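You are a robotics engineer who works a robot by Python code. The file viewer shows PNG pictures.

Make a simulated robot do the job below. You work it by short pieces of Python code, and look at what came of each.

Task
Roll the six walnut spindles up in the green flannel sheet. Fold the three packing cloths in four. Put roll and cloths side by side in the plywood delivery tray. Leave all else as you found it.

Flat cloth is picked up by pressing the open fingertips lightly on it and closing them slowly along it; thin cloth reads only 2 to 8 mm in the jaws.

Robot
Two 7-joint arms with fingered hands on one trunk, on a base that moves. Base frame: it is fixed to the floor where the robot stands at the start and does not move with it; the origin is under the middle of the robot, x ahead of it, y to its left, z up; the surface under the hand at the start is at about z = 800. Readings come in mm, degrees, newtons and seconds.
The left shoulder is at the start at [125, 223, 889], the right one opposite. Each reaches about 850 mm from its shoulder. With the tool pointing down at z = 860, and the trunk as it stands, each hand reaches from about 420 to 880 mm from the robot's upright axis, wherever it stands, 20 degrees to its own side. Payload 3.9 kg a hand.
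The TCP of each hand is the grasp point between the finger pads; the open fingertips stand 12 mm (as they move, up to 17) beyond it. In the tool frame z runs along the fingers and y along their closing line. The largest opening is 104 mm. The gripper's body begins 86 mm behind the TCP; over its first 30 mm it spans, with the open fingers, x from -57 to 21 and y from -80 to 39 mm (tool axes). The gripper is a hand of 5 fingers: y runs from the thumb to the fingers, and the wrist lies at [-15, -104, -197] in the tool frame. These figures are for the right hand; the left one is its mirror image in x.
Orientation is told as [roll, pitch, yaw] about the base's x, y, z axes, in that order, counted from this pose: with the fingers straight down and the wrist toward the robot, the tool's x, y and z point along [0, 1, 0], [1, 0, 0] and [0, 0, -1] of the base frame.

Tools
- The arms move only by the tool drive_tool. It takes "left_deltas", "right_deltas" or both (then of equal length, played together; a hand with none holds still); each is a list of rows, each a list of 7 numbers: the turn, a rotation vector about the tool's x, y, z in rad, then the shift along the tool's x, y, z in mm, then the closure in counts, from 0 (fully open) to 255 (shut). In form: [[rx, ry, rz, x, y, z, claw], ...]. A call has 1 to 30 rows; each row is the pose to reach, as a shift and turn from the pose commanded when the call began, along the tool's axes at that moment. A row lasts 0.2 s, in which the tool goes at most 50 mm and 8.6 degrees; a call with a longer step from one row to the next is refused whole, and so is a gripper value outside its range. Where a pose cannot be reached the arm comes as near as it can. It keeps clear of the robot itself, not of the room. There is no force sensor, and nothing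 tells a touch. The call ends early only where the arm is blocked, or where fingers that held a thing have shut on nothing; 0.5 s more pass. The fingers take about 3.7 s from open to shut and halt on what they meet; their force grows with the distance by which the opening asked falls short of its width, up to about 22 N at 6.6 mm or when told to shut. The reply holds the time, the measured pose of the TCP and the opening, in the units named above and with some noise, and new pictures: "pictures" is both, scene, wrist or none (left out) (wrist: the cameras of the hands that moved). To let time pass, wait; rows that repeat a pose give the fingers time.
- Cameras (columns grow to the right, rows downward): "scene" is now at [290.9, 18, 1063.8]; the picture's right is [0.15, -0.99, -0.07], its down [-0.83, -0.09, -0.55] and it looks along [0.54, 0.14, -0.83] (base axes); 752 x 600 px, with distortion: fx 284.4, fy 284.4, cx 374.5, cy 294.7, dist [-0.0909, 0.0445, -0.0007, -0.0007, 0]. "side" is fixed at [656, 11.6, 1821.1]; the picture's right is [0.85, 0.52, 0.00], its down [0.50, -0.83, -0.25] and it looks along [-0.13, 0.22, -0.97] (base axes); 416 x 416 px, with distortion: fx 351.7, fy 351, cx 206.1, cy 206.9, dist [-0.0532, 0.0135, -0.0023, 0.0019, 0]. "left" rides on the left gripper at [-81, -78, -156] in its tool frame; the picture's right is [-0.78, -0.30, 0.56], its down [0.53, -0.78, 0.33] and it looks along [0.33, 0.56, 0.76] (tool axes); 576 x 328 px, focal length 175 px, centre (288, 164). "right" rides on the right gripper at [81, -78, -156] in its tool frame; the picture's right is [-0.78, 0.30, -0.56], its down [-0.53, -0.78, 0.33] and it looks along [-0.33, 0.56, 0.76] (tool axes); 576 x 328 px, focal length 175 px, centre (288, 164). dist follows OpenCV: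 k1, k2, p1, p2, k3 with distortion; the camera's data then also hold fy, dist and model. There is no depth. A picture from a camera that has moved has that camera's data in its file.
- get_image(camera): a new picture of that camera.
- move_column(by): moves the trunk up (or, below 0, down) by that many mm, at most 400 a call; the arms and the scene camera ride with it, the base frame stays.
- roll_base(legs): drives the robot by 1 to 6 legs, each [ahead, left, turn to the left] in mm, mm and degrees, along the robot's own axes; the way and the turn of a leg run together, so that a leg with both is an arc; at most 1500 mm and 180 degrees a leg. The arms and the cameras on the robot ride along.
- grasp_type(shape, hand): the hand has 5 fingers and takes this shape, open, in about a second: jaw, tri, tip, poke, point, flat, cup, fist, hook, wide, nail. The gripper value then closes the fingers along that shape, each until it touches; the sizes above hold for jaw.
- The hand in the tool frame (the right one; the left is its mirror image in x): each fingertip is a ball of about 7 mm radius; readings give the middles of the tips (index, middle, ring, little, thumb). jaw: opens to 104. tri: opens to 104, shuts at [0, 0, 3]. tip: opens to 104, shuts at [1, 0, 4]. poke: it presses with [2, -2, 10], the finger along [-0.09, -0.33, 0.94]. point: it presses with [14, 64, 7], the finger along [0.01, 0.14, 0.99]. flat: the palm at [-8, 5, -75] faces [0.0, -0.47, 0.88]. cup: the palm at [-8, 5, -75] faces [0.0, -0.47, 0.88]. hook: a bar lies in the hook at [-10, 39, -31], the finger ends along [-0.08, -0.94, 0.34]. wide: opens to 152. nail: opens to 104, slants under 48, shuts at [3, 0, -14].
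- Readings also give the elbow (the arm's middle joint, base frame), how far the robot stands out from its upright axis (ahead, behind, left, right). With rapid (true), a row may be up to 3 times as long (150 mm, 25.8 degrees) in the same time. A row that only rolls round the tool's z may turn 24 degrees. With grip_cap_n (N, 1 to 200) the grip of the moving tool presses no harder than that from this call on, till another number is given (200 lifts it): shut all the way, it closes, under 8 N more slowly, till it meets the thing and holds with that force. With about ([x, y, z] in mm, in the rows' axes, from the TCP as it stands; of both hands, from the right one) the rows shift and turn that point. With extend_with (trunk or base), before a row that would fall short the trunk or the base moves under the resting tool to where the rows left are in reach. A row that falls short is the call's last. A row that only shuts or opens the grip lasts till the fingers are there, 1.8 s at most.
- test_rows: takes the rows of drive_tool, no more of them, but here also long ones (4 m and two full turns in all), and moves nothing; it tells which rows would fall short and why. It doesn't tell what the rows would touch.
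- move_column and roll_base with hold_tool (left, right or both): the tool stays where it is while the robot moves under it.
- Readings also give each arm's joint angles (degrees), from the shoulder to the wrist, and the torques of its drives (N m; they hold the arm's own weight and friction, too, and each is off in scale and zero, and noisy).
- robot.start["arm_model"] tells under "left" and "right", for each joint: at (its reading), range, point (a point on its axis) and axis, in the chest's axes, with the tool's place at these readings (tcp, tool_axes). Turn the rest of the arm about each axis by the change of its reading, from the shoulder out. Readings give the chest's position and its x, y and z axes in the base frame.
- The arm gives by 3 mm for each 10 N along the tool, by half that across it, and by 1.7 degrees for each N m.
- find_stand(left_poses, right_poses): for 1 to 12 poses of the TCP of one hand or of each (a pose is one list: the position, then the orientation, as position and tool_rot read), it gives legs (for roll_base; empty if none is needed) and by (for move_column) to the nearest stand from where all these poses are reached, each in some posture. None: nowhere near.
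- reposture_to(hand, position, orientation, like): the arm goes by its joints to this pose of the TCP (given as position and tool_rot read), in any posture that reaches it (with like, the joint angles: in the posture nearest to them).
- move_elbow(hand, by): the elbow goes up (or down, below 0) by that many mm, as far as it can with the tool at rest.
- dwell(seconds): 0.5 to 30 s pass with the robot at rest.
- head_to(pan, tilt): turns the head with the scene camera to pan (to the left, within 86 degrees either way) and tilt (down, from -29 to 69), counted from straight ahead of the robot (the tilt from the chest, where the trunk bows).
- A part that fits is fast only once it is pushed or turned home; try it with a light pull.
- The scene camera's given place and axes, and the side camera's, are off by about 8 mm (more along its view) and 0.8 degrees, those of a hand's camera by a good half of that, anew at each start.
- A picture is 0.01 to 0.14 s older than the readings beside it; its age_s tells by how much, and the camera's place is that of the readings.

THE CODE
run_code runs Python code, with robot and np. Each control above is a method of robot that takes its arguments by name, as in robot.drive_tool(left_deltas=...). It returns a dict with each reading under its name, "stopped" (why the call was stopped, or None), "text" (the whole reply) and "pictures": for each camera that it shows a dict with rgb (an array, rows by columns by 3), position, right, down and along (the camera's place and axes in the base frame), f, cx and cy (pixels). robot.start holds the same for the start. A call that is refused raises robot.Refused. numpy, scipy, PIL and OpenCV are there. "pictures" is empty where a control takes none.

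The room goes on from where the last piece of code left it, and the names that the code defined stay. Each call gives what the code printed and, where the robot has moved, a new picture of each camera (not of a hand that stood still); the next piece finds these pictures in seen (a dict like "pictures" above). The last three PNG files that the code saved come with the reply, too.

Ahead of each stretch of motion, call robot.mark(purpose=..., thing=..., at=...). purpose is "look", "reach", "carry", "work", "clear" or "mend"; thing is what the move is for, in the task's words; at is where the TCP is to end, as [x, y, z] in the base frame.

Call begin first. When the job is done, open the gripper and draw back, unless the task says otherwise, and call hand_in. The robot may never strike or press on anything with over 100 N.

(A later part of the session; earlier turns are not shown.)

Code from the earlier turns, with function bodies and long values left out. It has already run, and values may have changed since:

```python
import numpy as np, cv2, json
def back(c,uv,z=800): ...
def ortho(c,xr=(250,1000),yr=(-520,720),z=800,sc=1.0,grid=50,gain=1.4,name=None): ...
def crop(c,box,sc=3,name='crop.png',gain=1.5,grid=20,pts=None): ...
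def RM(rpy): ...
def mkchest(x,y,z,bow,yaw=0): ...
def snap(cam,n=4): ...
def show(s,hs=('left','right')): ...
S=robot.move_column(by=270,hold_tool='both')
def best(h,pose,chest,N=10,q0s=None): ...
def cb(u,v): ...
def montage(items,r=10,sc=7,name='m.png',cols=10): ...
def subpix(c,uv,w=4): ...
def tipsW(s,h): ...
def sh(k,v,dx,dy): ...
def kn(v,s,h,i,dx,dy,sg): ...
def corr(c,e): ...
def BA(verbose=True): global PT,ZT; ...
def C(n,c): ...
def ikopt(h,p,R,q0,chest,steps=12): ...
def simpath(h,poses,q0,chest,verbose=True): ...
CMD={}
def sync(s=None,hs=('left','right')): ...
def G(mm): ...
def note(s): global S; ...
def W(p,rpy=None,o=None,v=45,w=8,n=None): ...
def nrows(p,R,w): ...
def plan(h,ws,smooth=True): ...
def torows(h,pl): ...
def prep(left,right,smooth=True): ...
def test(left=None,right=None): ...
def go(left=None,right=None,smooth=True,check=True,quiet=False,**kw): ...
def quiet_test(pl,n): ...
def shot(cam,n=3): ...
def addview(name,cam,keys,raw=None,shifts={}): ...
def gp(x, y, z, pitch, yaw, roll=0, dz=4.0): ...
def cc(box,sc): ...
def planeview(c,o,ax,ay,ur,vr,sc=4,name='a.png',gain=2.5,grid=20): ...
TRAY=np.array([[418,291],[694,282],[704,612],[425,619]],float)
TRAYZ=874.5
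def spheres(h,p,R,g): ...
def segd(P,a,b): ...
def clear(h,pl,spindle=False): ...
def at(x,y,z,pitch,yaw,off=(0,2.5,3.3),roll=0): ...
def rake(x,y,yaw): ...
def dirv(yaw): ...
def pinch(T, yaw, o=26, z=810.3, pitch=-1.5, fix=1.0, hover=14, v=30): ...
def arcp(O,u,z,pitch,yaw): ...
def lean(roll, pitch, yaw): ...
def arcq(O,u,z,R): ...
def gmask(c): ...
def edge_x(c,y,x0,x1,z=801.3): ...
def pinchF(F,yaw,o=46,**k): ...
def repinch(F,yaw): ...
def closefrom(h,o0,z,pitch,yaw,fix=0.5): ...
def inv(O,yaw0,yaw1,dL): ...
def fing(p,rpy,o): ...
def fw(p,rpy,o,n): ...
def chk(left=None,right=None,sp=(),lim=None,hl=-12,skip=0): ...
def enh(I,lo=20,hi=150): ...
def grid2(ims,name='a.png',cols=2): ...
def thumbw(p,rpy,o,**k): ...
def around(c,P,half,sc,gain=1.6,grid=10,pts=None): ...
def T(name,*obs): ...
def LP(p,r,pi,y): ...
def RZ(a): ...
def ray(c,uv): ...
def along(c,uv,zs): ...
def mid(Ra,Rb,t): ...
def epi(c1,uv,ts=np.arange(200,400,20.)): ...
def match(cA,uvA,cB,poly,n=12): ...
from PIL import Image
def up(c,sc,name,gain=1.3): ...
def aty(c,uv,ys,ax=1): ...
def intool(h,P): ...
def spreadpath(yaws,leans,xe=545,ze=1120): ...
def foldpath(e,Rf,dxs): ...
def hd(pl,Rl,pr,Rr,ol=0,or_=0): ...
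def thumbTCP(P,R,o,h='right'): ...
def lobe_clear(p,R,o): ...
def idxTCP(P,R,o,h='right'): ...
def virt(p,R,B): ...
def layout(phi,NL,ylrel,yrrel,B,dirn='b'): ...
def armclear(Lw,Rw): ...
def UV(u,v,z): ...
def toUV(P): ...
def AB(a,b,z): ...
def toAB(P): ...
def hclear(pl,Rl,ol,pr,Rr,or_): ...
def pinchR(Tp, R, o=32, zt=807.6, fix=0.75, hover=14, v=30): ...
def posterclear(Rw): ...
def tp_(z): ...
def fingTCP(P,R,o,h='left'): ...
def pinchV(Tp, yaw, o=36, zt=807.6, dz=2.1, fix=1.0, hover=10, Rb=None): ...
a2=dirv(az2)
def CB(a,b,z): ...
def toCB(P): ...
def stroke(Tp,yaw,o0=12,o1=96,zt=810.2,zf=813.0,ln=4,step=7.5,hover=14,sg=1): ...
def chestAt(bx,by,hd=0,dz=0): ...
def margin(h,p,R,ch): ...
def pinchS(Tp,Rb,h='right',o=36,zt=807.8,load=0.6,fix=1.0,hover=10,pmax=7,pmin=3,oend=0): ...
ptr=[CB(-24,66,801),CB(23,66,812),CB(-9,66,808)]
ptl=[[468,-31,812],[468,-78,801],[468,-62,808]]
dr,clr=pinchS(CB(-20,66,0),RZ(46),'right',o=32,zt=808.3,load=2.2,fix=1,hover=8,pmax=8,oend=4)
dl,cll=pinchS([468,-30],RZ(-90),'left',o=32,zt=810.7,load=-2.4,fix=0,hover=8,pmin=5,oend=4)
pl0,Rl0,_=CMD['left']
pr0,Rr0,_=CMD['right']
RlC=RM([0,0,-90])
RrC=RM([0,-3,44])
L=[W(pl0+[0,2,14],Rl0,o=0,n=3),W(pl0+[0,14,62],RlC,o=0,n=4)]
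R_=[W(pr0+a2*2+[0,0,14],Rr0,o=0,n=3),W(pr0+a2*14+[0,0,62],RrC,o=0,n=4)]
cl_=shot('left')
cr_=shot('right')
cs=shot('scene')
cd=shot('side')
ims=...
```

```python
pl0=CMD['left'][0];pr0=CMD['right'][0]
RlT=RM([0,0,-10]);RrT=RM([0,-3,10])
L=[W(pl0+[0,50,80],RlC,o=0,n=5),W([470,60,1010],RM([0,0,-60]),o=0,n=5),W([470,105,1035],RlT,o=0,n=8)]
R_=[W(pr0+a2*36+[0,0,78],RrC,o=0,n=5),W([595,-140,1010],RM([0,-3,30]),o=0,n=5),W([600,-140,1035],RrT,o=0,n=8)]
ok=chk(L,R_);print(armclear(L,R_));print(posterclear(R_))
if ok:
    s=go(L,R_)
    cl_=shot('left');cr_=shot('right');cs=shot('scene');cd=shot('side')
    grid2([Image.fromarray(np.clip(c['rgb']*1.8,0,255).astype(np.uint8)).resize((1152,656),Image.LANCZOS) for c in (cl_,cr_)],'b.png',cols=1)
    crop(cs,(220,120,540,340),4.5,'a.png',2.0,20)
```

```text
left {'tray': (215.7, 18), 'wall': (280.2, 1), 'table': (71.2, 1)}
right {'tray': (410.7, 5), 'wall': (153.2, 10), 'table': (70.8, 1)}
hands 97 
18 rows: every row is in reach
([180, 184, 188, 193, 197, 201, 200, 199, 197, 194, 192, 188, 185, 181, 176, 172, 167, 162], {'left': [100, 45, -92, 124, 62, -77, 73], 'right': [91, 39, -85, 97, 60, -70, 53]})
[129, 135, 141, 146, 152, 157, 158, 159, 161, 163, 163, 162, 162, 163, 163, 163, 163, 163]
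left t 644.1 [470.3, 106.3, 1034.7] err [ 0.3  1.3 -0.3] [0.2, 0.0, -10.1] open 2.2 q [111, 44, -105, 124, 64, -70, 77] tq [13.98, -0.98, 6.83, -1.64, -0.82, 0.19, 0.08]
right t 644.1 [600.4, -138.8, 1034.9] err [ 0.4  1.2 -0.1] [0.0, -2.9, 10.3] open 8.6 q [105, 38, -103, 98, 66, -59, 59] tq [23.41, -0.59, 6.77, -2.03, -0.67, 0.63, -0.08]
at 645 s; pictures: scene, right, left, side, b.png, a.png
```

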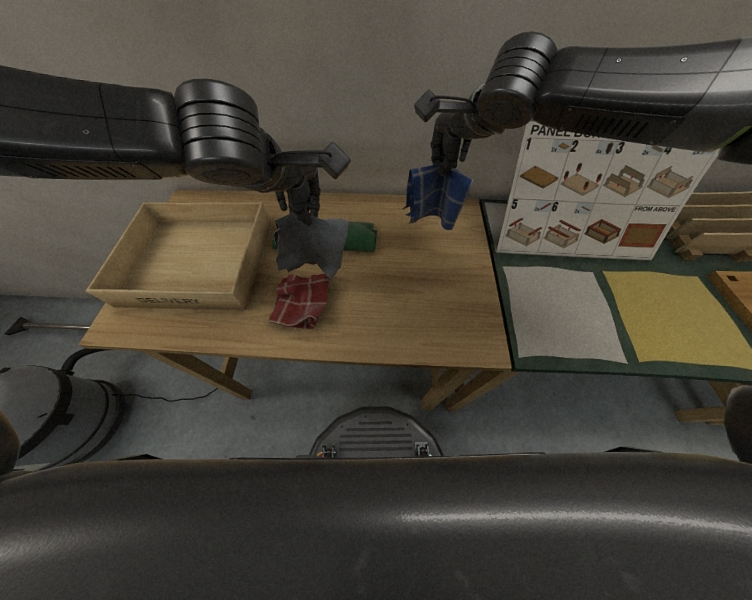

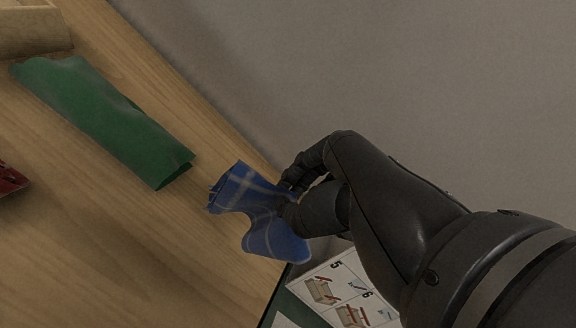

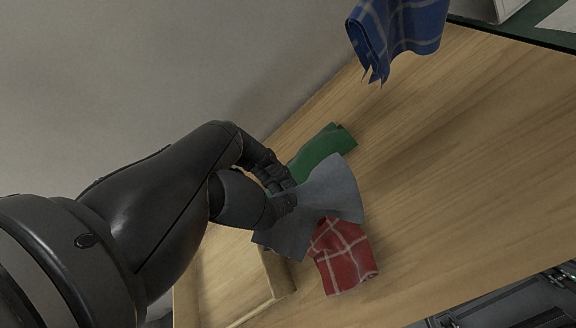

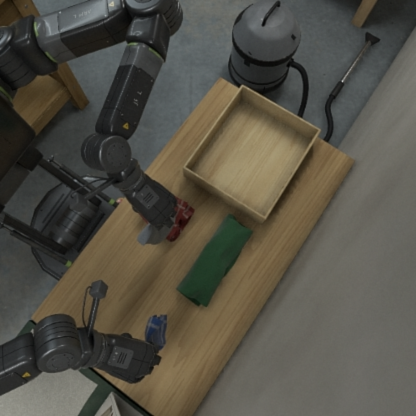

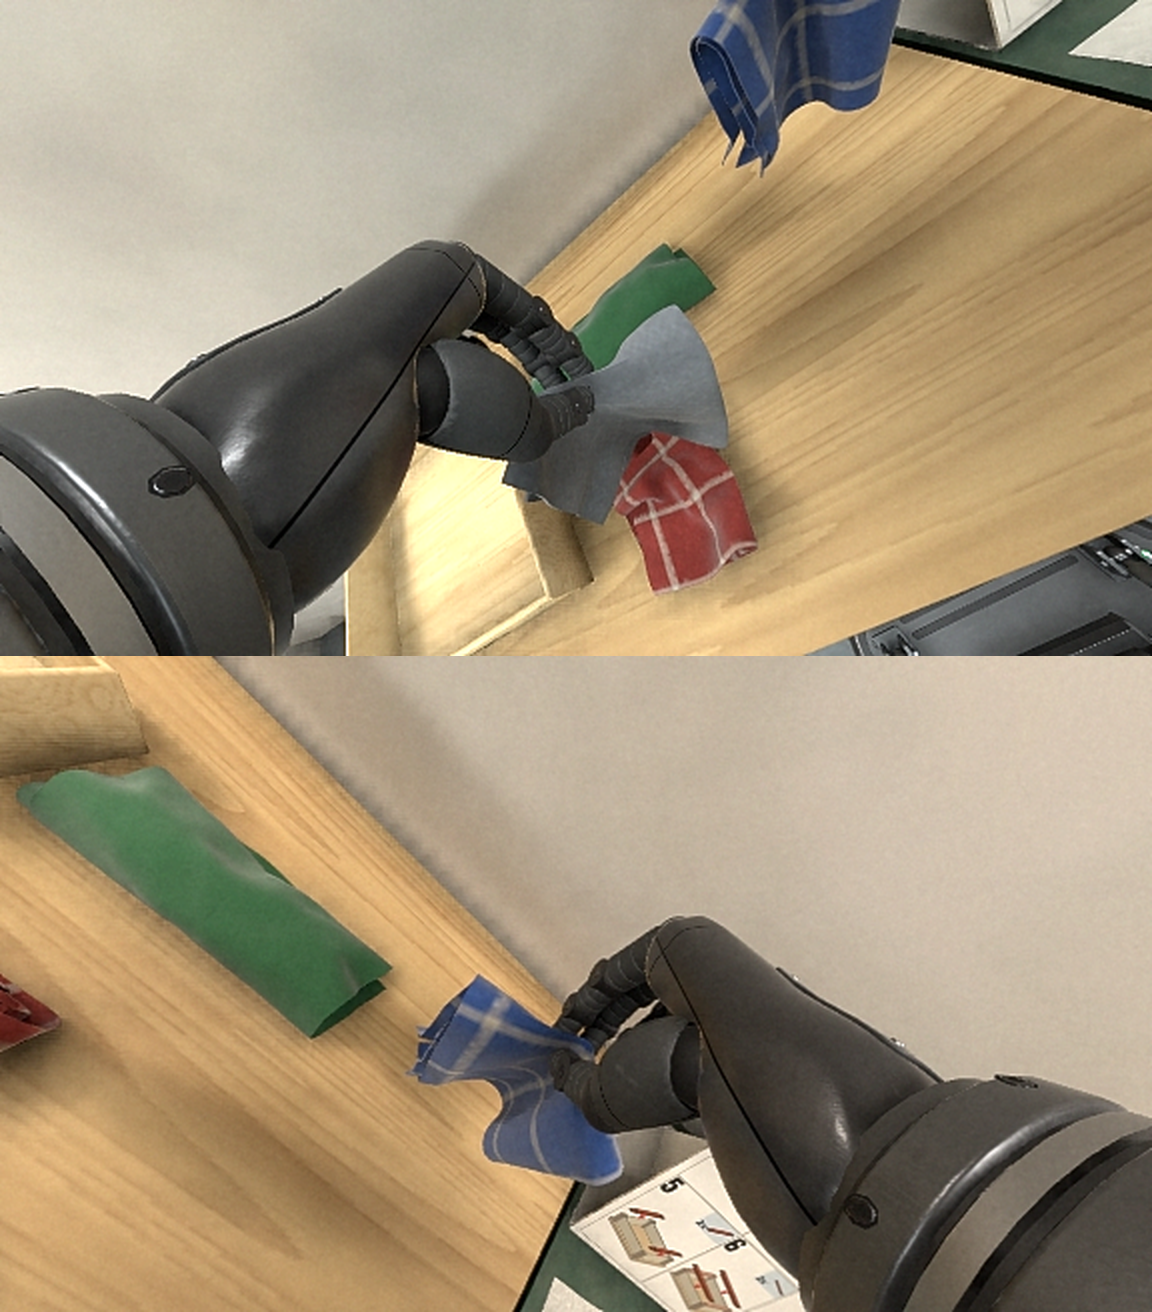

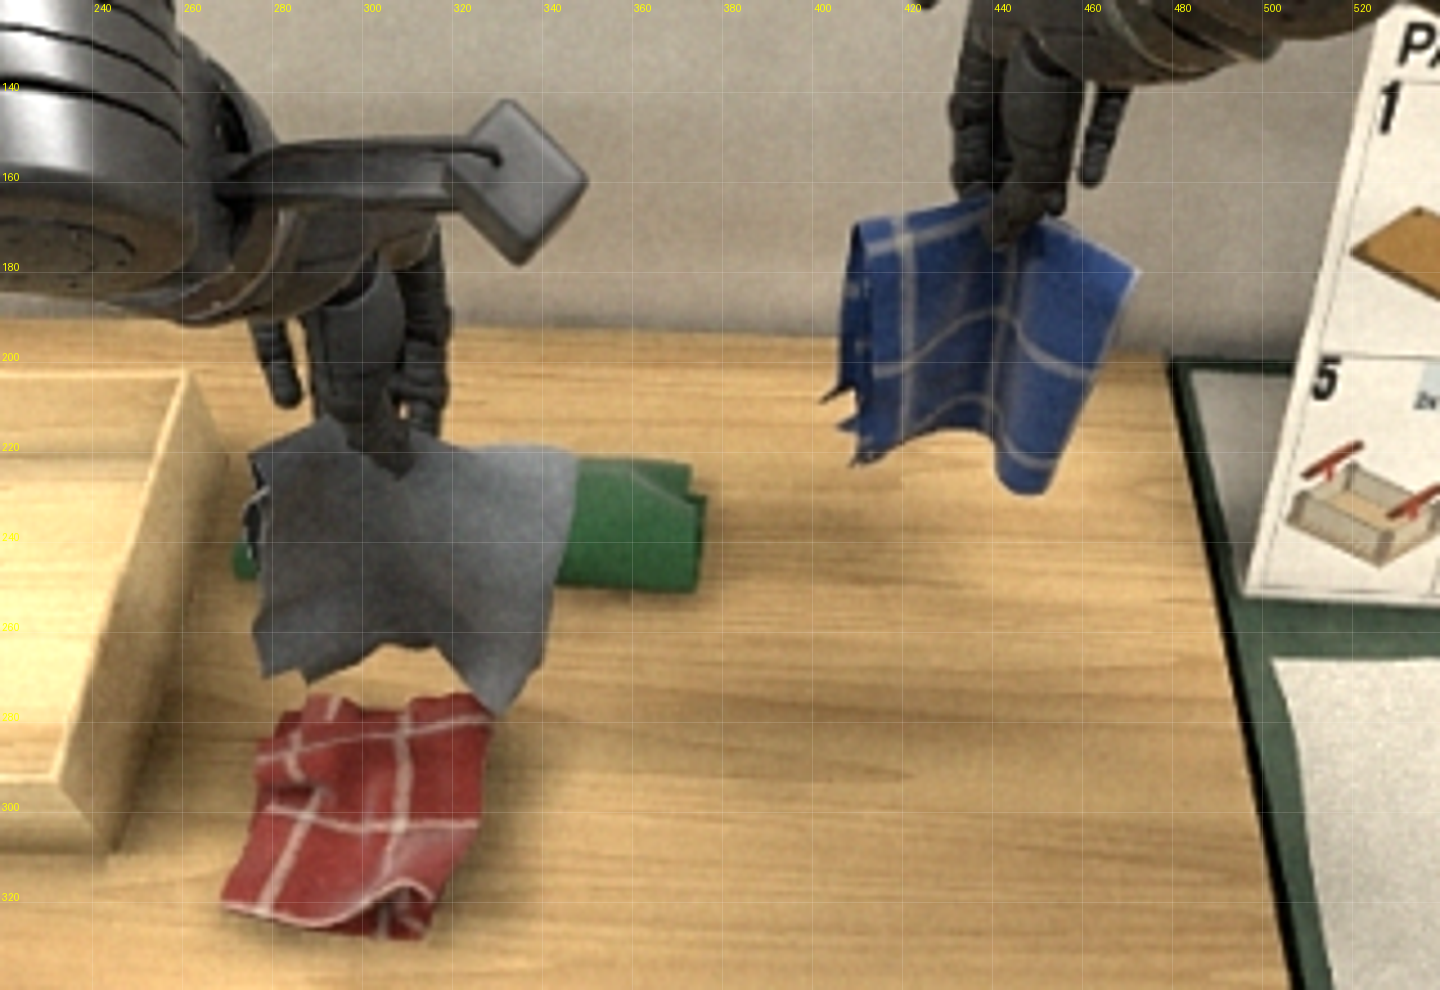

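```python
for nm,a_,b_ in [('grey R low',(331,278),(363,224)),('grey L low',(288,271),(301,262)),('grey R top',(348,221),(339,153)),('grey L top',(275,221),(251,240)),('grey mid low',(305,262),(319,218))]:
    p=T(nm,(cs,a_),(cl_,b_));print('   ',(p-CMD['left'][0]).round())
for nm,a_,b_ in [('blue R low',(447,229),(246,254)),('blue L low',(409,223),(204,208)),('blue R top',(473,180),(311,259)),('blue L top',(410,169),(239,160)),('blue mid low',(436,215),(247,214))]:
    p=T(nm,(cs,a_),(cr_,b_));print('   ',(p-CMD['right'][0]).round())
cases=[('R far-right hi','right',(680,366,950),0),('R far-right lo','right',(570,366,830),0),('L near-right hi','left',(450,372,950),0),('L near-right hi2','left',(470,372,1030),-10),('L near-right lo','left',(550,372,830),0),
('L roll pick','left',(633,124,813),0),('L roll up','left',(620,124,1000),-10),('L roll hi','left',(558,400,1000),-90),('L roll lo','left',(558,570,822),-90),('L red pick','left',(436,115,812),-90),('L mid hi','left',(622,540,950),-90),('L mid lo','left',(622,420,830),-90)]
for nm,h,p,yw in cases:
    print(nm.ljust(16),[margin(h,p,RM([0,-3,yw]),chestAt(bx,by,hd)) for bx,by,hd in ((28,250,0),(50,250,0),(65,255,0),(50,240,0),(50,265,0),(60,265,0))])
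```

```text
grey R low [425.5  78.4 914.9] [0.5, 0.5]
    [ -45.  -27. -120.]
grey L low [422.2 160.3 952.6] [8.2, 8.2]
    [-48.  55. -82.]
grey R top [ 473.6   38.6 1020.3] [0.5, 0.5]
    [  4. -66. -15.]
grey L top [ 447.8  153.6 1049.3] [0.4, 0.4]
    [-22.  49.  14.]
grey mid low [472.4 134.  904.7] [2.7, 2.7]
    [   2.   29. -130.]
blue R low [ 560.6 -176.1  909.2] [3.2, 3.2]
    [ -39.  -36. -126.]
blue L low [577.4 -88.3 909.7] [0.3, 0.3]
    [ -23.   52. -125.]
blue R top [ 565.1 -195.8 1036.3] [0.2, 0.2]
    [-35. -56.   1.]
blue L top [ 597.9  -78.4 1035.6] [0.1, 0.1]
    [-2. 62.  1.]
blue mid low [ 612.1 -152.4  900.7] [3.5, 3.5]
    [  12.  -12. -134.]
R far-right hi   [9, 13, 16, 11, 17, 18]
R far-right lo   [20, 21, 23, 19, 24, 24]
L near-right hi  [15, 11, 8, 10, 12, 10]
L near-right hi2 [18, 13, 11, 13, 14, 12]
L near-right lo  [44, 39, 36, 39, 40, 38]
L roll pick      [7, 11, 11, 13, 7, 9]
L roll up        [18, 20, 20, 22, 17, 18]
L roll hi        [41, 43, 44, 42, 43, 44]
L roll lo        [41, 45, 47, 43, 46, 48]
L red pick       [32, 33, 33, 35, 30, 31]
L mid hi         [25, 29, 32, 28, 31, 32]
L mid lo         [28, 43, 50, 42, 44, 49]
at 645 s; pictures: none, as the robot has not moved
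```

```python
print(back(cs,np.array([[215,390],[190,398],[150,396],[250,398],[200,370],[110,420]]),0).round())
robot.mark(purpose='carry',thing='blue and grey packing cloths to the delivery tray',at=[484,367,1035])
s=robot.roll_base(legs=[[11,262,0]]);note(s);print(s['text']);sync(s)
cl_=shot('left');cr_=shot('right');cs=shot('scene');cd=shot('side')
up(cs,2,'a.png',1.5)
```

```text
[[ 399.  758.    0.]
 [ 360.  871.    0.]
 [ 369. 1071.    0.]
 [ 363.  579.    0.]
 [ 496.  861.    0.]
 [ 264. 1213.    0.]]
t: 647.1
left_position: [481.8, 369.7, 1034.9]
left_tool_rot: [-0.3, 0.0, -10.3]
left_opening: 2.2
left_shape: jaw
left_fingertips: [[-6.0, 7.4, 3.5], [11.4, 6.7, 3.4], [27.0, 0.6, 1.3], [42.8, 2.6, -12.1], [-0.1, -7.9, 2.3]]
left_joint angles: [110.5, 43.8, -104.5, 124.2, 64.4, -69.7, 77.2]
left_joint torques: [13.84, -0.89, 6.73, -1.76, -0.75, 0.28, 0.08]
left_elbow: [299.0, 693.0, 1274.0]
right_position: [610.5, 124.6, 1035.2]
right_tool_rot: [-0.1, -2.9, 10.1]
right_opening: 8.6
right_shape: jaw
right_fingertips: [[5.9, 10.7, 3.2], [-10.9, 9.3, 3.0], [-28.0, 7.0, -0.3], [-43.0, 7.6, -11.9], [0.2, -6.0, 0.9]]
right_joint angles: [104.9, 38.4, -103.0, 97.9, 66.4, -59.4, 58.5]
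right_joint torques: [24.4, -0.79, 6.56, -1.77, -0.68, 0.52, -0.11]
right_elbow: [320.0, -155.0, 1255.0]
trunk travel left (down, up): [-312.0, 80.0]
robot x, y, heading: [43.1, 257.7, -0.0]
stands out: [620.0, 360.0, 510.0, 480.0]
chest position: [21.4, 258.9, 1197.4]
chest axes: [[0.9997, -0.0038, -0.0261], [0.0037, 1.0, -0.0008], [0.0261, 0.0007, 0.9997]]
head pan, tilt: [0.0, 58.0]
at 649 s; pictures: scene, right, left, side, a.png
```

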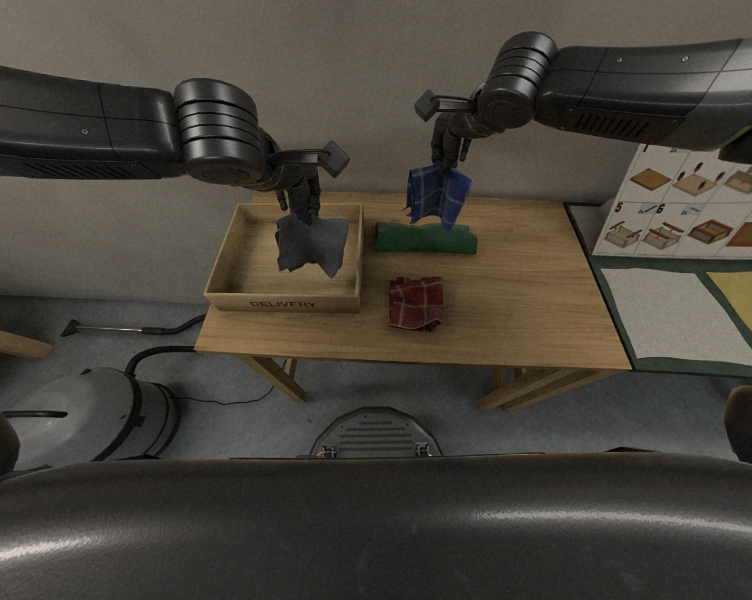

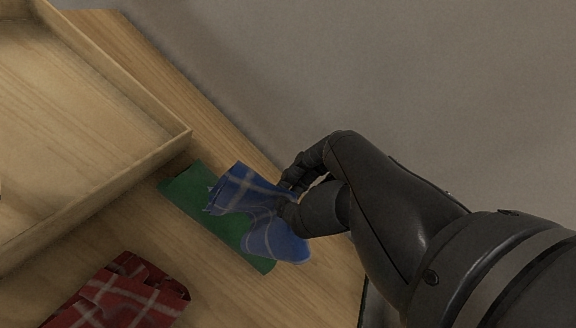

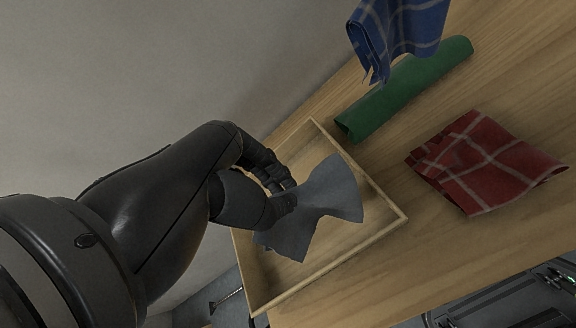

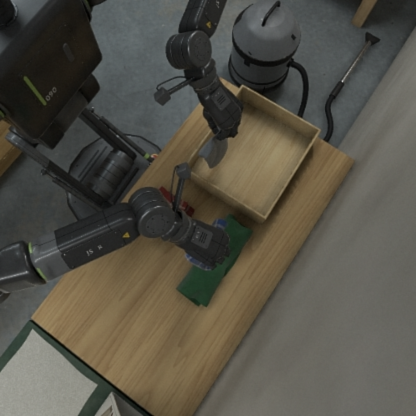

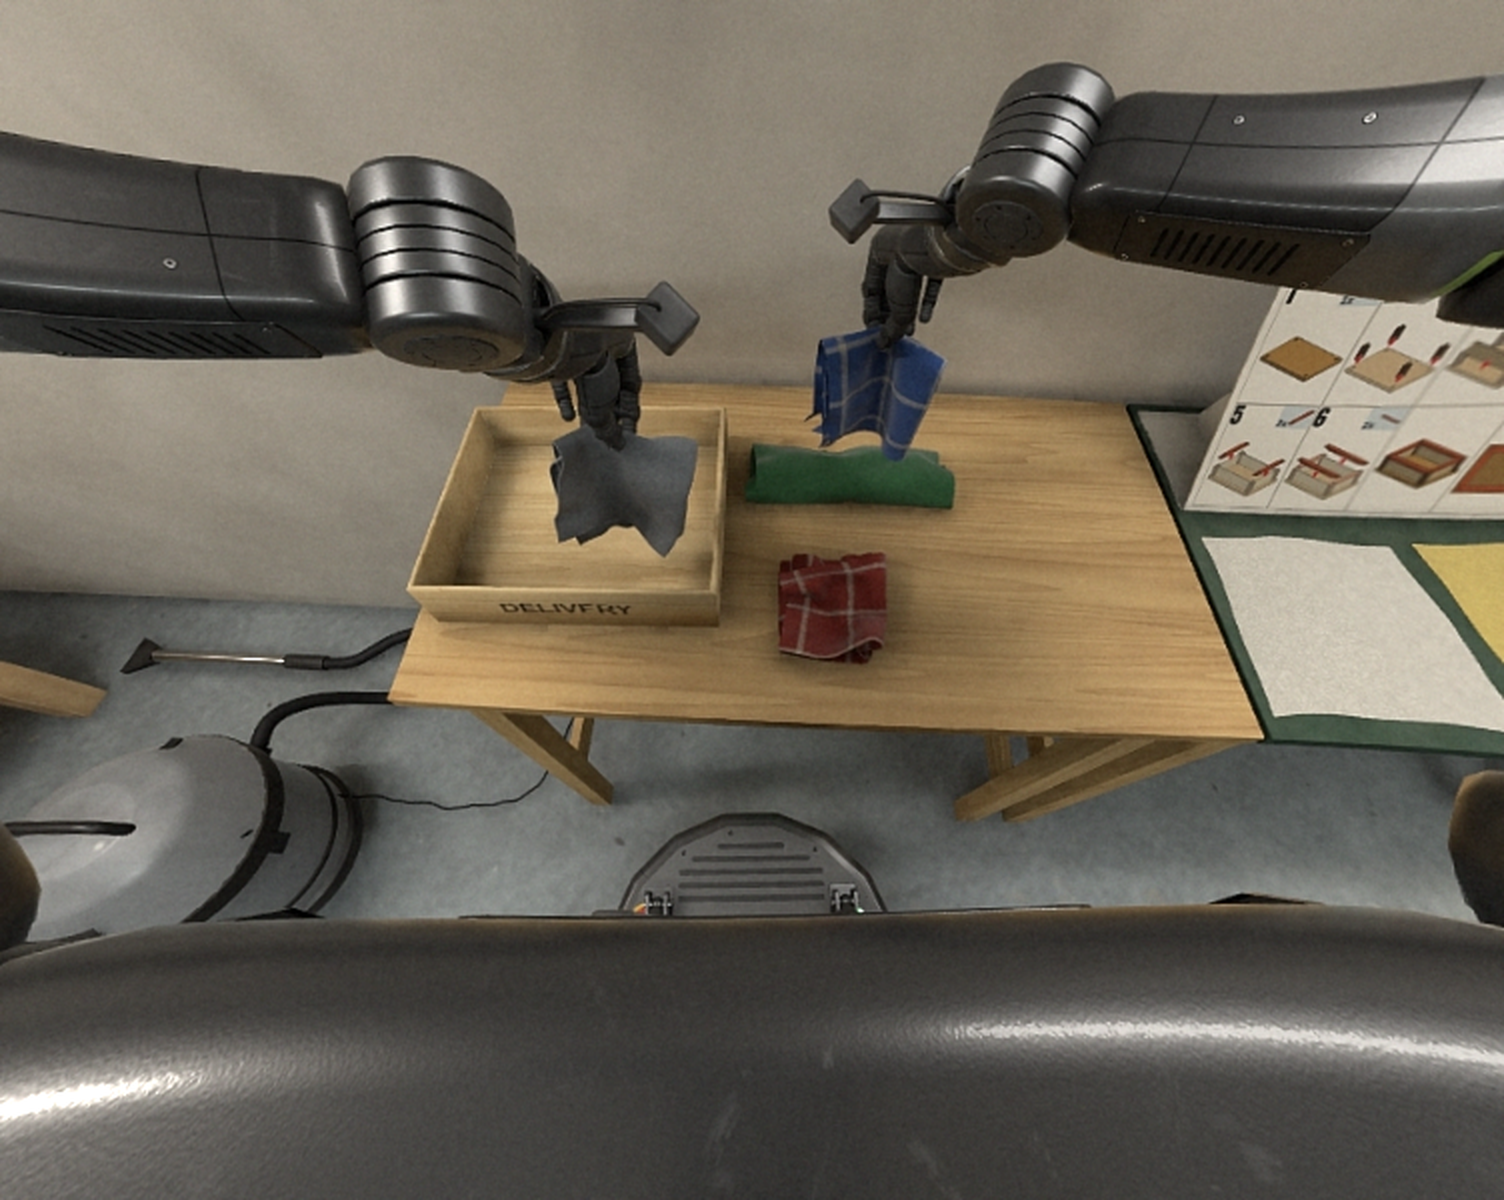

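```python
cl_=shot('left',8);cr_=shot('right',8);cs=shot('scene',8);cd=shot('side',8)
print(TRAY,TRAYZ)
pts=[list(p)+[TRAYZ] for p in TRAY]
grid2([crop(cs,(195,190,375,325),4,None,1.9,10,pts=pts),crop(cl_,(220,105,420,325),3.3,None,2.0,10,pts=pts),crop(cr_,(0,0,210,280),2.6,None,2.2,20,pts=pts),crop(cd,(175,75,330,230),4.6,None,1.5,10,pts=pts)],'a.png')
```

```text
[[418. 291.]
 [694. 282.]
 [704. 612.]
 [425. 619.]] 874.5
at 649 s; pictures: a.png
```

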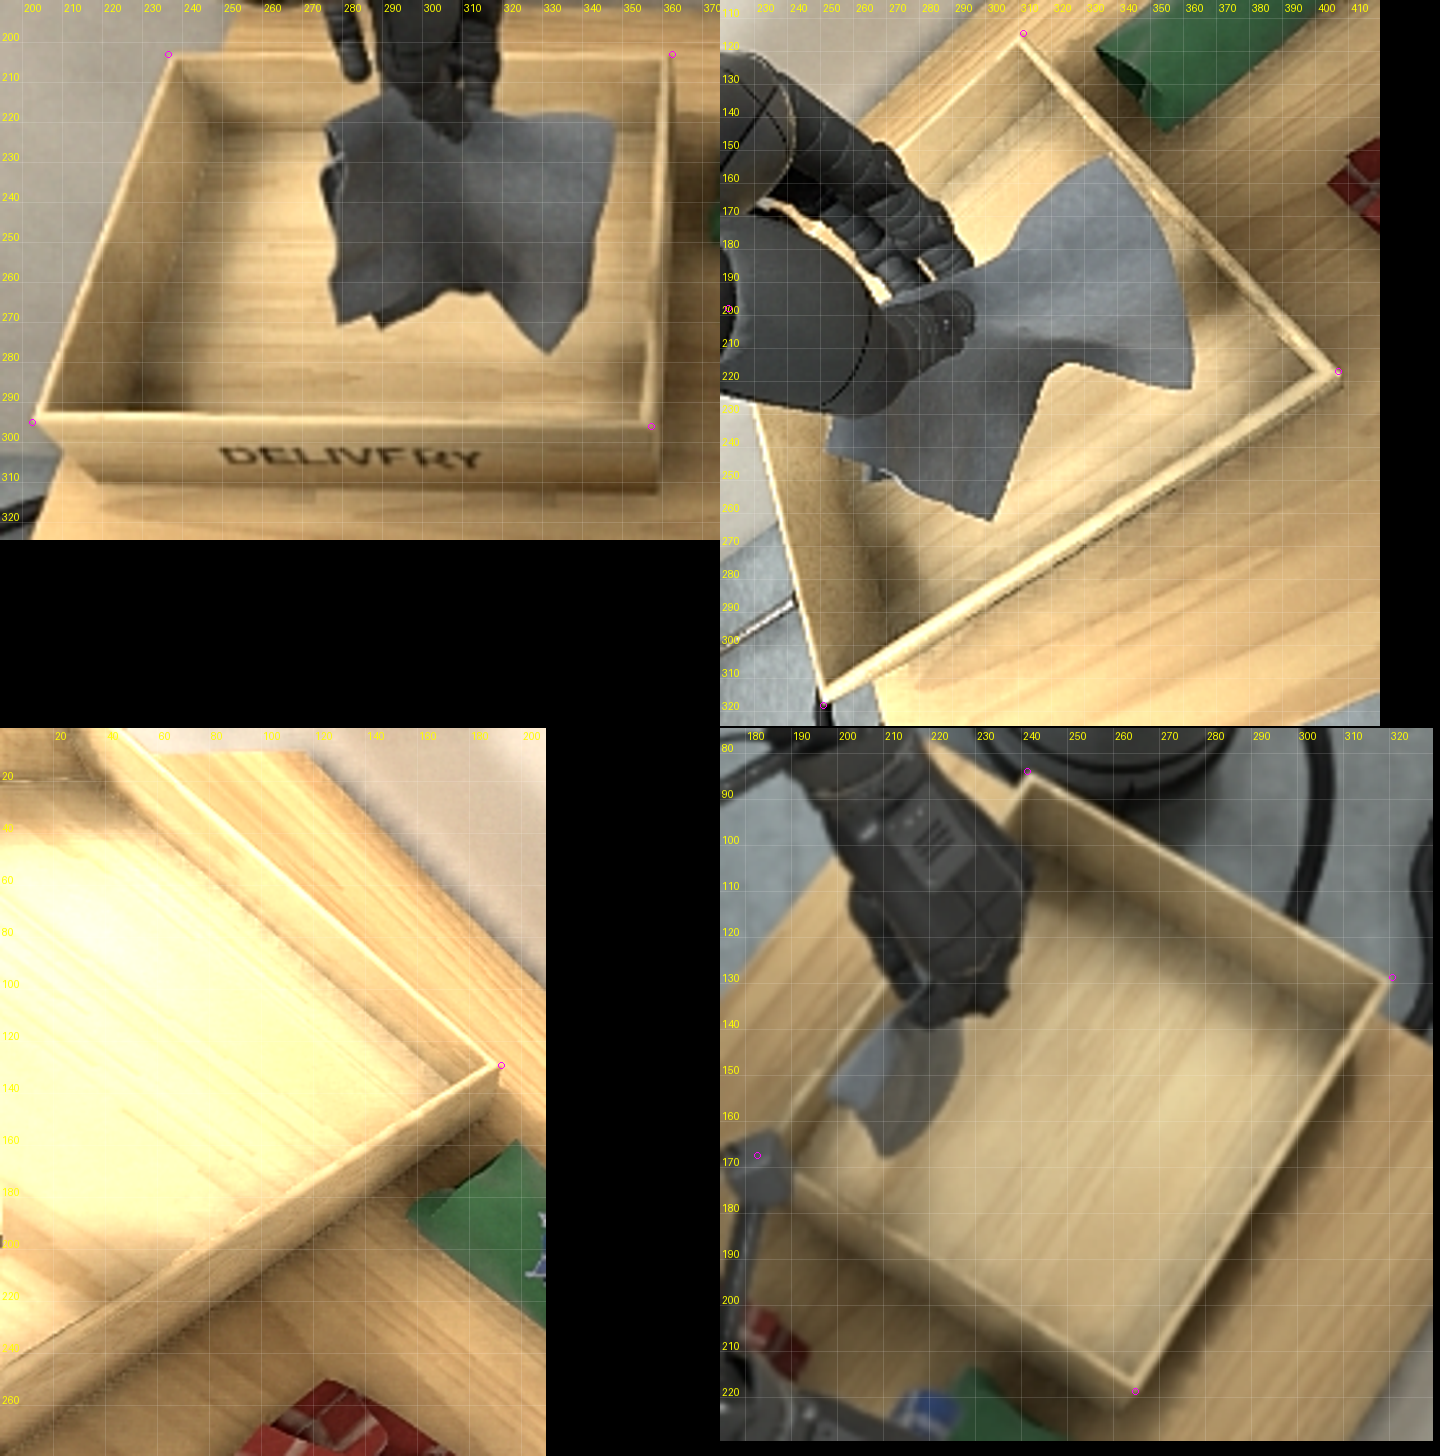

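```python
ims=[crop(cl_,(290,108,330,148),9,None,1.5,10),crop(cl_,(380,198,420,238),9,None,1.5,10),crop(cl_,(235,285,275,325),9,None,1.5,10),crop(cr_,(158,112,198,152),9,None,1.5,10),
crop(cs,(228,195,268,235),9,None,1.7,10),crop(cs,(335,195,375,235),9,None,1.7,10),crop(cs,(335,275,375,315),9,None,1.7,10),crop(cs,(198,275,238,315),9,None,1.7,10),
crop(cd,(295,118,335,158),9,None,1.3,10),crop(cd,(245,188,285,228),9,None,1.3,10),crop(cd,(225,78,265,118),9,None,1.3,10),crop(cr_,(0,0,60,60),6,None,1.6,10)]
grid2(ims,'a.png',cols=4)
```

```text
at 649 s; pictures: a.png
```

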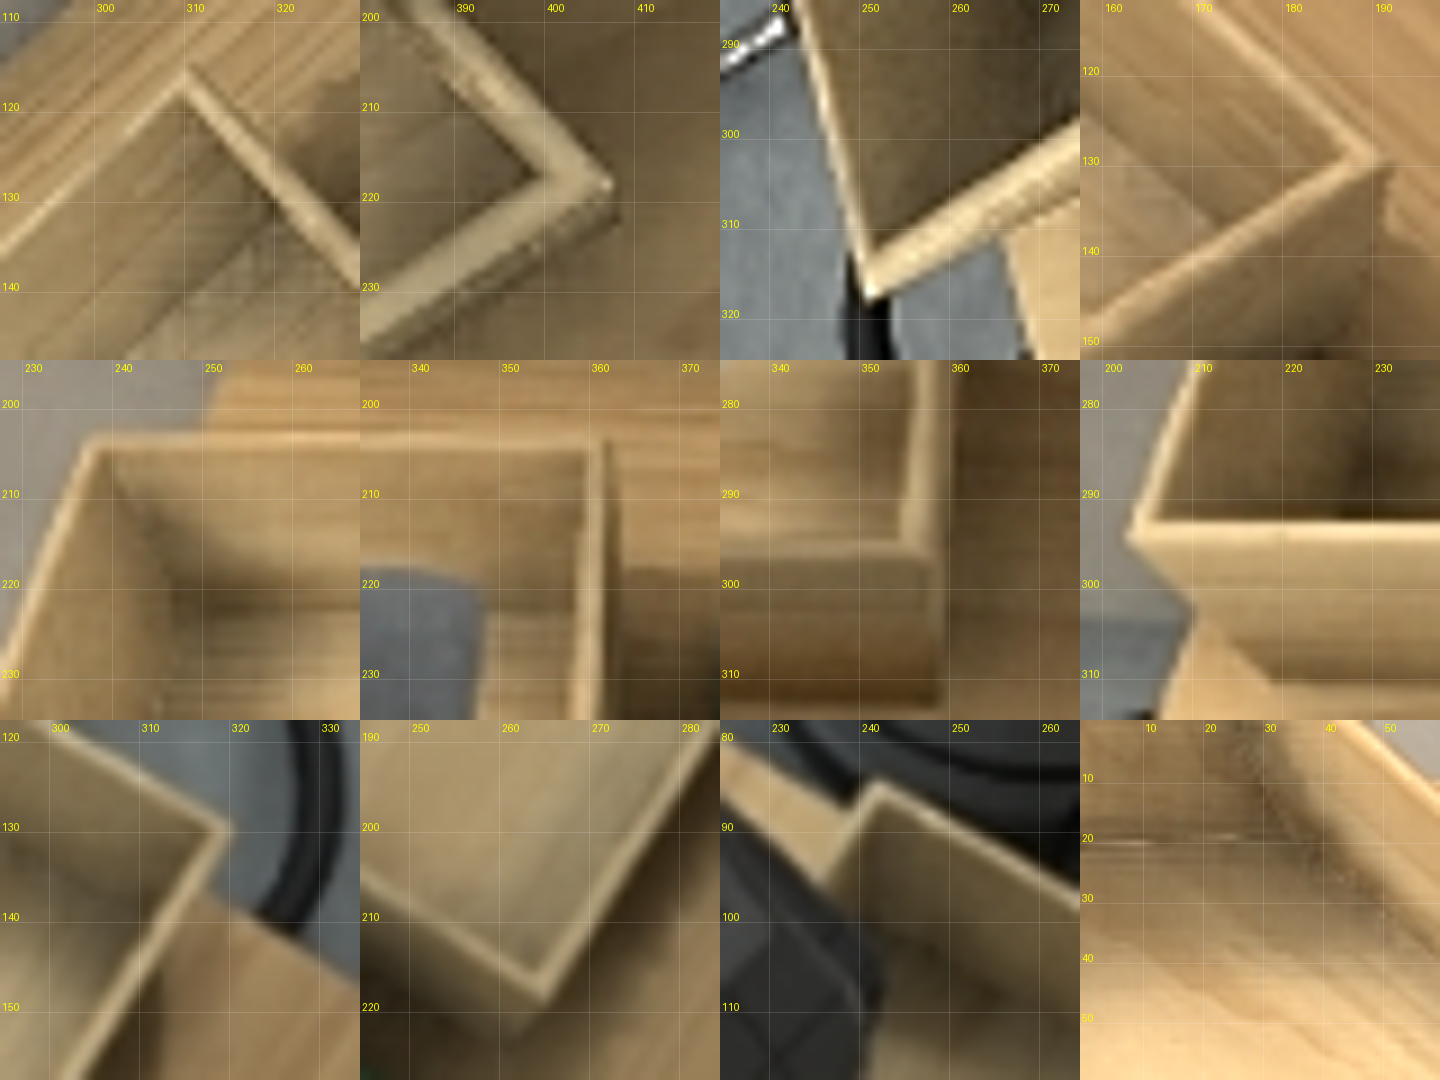

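```python
FRi=T('far right inner',(cl_,(309.7,119.3)),(cr_,(185.5,129)),(cs,(359,204.5)),(cd,(264.3,216)))
NRi=T('near right inner',(cl_,(399.5,217)),(cs,(354.3,294.3)))
NLi=T('near left inner',(cl_,(251.3,311.7)),(cs,(206,292.3)),(cd,(242.3,86.5)))
FLi=T('far left inner',(cs,(238.8,204.6)),(cd,(317,130.3)))
print(back(cl_,np.array([[309.7,119.3],[399.5,217],[251.3,311.7]]),874.5).round(1))
print(back(cs,np.array([[359,204.5],[354.3,294.3],[206,292.3],[238.8,204.6]]),874.5).round(1))
# floor: foot of the far wall
for z_ in (803,806,809,812):print(z_,back(cs,np.array([[352,222.3],[255,222]]),z_).round(1).tolist(),back(cr_,np.array([[174,136.5],[162,126]]),z_).round(1).tolist(),back(cl_,np.array([[318,133],[305,144]]),z_).round(1).tolist())
```

```text
far right inner [688.6 290.7 872.4] [1.5, 2.0, 2.0, 1.8]
near right inner [423.4 297.9 872.8] [0.3, 0.3]
near left inner [432.5 613.3 874.6] [1.1, 0.6, 0.6]
far left inner [696.4 602.6 875.4] [1.3, 1.3]
[[686.8 292.3 874.5]
 [423.2 298.3 874.5]
 [433.6 613.9 874.5]]
[[689.1 291.1 874.5]
 [422.5 297.5 874.5]
 [431.9 613.4 874.5]
 [698.2 604.8 874.5]]
803 [[697.6, 313.7, 803.0], [706.0, 588.6, 803.0]] [[693.7, 313.6, 803.0], [695.1, 343.7, 803.0]] [[697.0, 298.7, 803.0], [699.8, 344.3, 803.0]]
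806 [[694.6, 313.4, 806.0], [702.9, 586.9, 806.0]] [[692.3, 312.6, 806.0], [693.7, 342.4, 806.0]] [[694.6, 298.7, 806.0], [697.4, 344.0, 806.0]]
809 [[691.6, 313.2, 809.0], [699.9, 585.2, 809.0]] [[690.9, 311.5, 809.0], [692.2, 341.2, 809.0]] [[692.2, 298.8, 809.0], [695.0, 343.7, 809.0]]
812 [[688.6, 312.9, 812.0], [696.9, 583.5, 812.0]] [[689.5, 310.5, 812.0], [690.8, 340.0, 812.0]] [[689.8, 298.8, 812.0], [692.6, 343.4, 812.0]]
at 649 s; pictures: none, as the robot has not moved
```

```python
TO=np.array([423,298,0.]);tx=dirv(-1.7);ty=dirv(88.3);ZF=807
def TB(u,v,z): return TO+tx*u+ty*v+np.array([0,0,z])
def toTB(P):
    d=np.atleast_2d(np.array(P,float))-TO;return np.c_[d@tx,d@ty,d[:,2]].round(1)
Rg=RM([0,0,-2])
L=[W(TB(54,73,990),RM([0,0,-6]),o=0,n=3),W(TB(24,72,962),Rg,o=0,n=3),W(TB(17,72,944),Rg,o=0,n=2),W(TB(32,71,922),Rg,o=0,n=2),W(TB(70,71,880),Rg,o=0,n=4)]
L2=[W(TB(119,71,830),Rg,o=0,n=6)]
ok=chk(L+L2,None)
robot.mark(purpose='carry',thing='grey packing cloth into the delivery tray',at=TB(119,71,830).tolist())
if ok:
    s=go(L,None)
    cl_=shot('left');cr_=shot('right');cs=shot('scene');cd=shot('side')
    grid2([crop(cs,(260,210,380,320),6,None,2.0,10),crop(cl_,(220,110,460,328),3,None,2.0,20),crop(cr_,(0,80,200,300),3,None,2.0,20),crop(cd,(175,115,275,215),6.6,None,1.5,10)],'a.png')
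```

```text
left {'tray': (39.5, 11), 'wall': (248.8, 20), 'table': (18.3, 20)}
hands 94 
20 rows: every row is in reach
left t 651.9 [495.4, 365.9, 880.3] err [ 0.3 -1.   0.3] [0.0, 0.0, -2.2] open 2.2 q [92, 37, -114, 117, 39, -68, 96] tq [14.83, -0.4, 6.65, -0.04, -0.84, 0.0, 0.08]
at 652 s; pictures: scene, left, side, a.png
```

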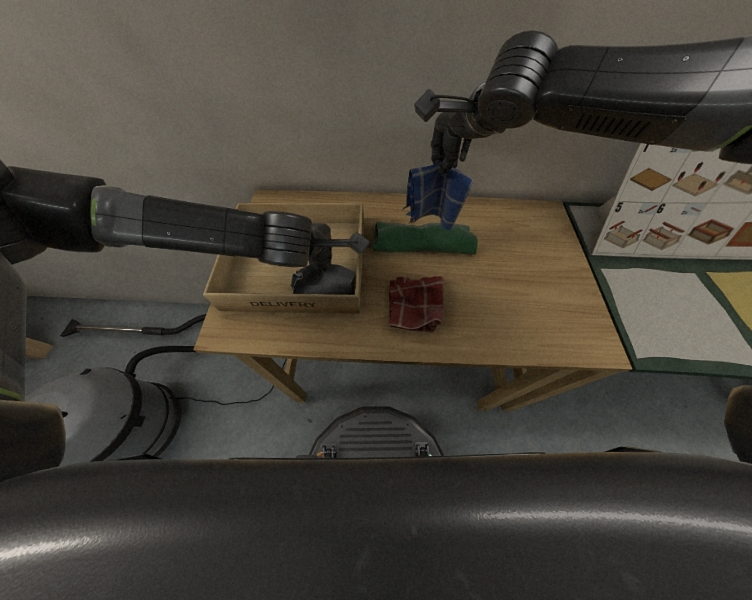

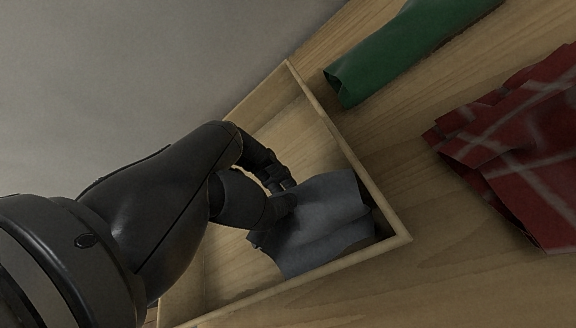

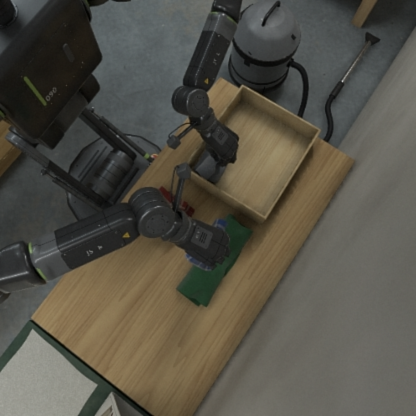

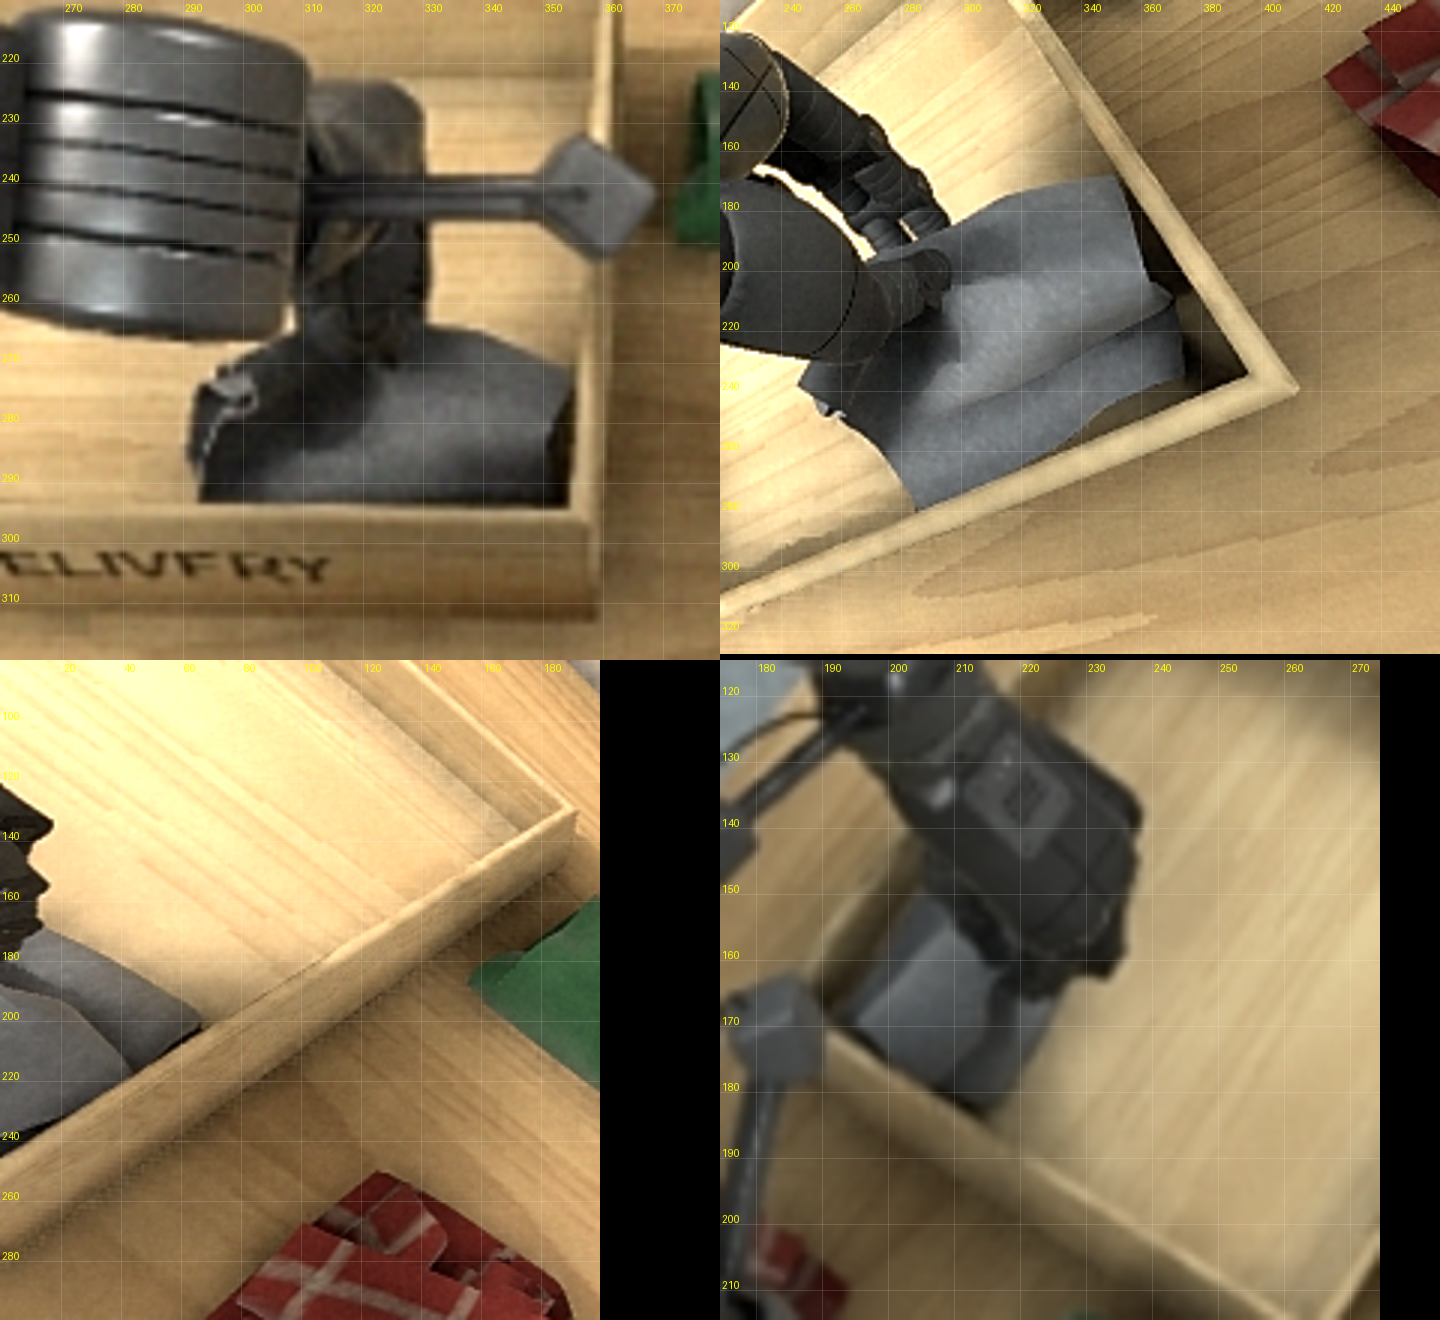

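```python
s=go([W(TB(100,71,856),Rg,o=0,n=3),W(TB(122,71,832),Rg,o=0,n=4)],None)
cl_=shot('left');cr_=shot('right');cs=shot('scene');cd=shot('side')
grid2([crop(cs,(260,210,380,320),6,None,2.0,10),crop(cl_,(220,110,460,328),3,None,2.0,20),crop(cr_,(0,80,200,300),3,None,2.0,20),ortho(cd,xr=(390,720),yr=(270,620),z=812,sc=2,gain=1.6)],'a.png')
```

```text
left t 654.5 [547.0, 364.9, 832.3] err [-0.1 -0.4  0.3] [0.0, -0.1, -2.2] open 2.2 q [87, 32, -115, 102, 37, -59, 93] tq [16.38, 0.67, 6.48, 0.03, -0.76, 0.15, 0.01]
at 655 s; pictures: scene, left, side, a.png
```

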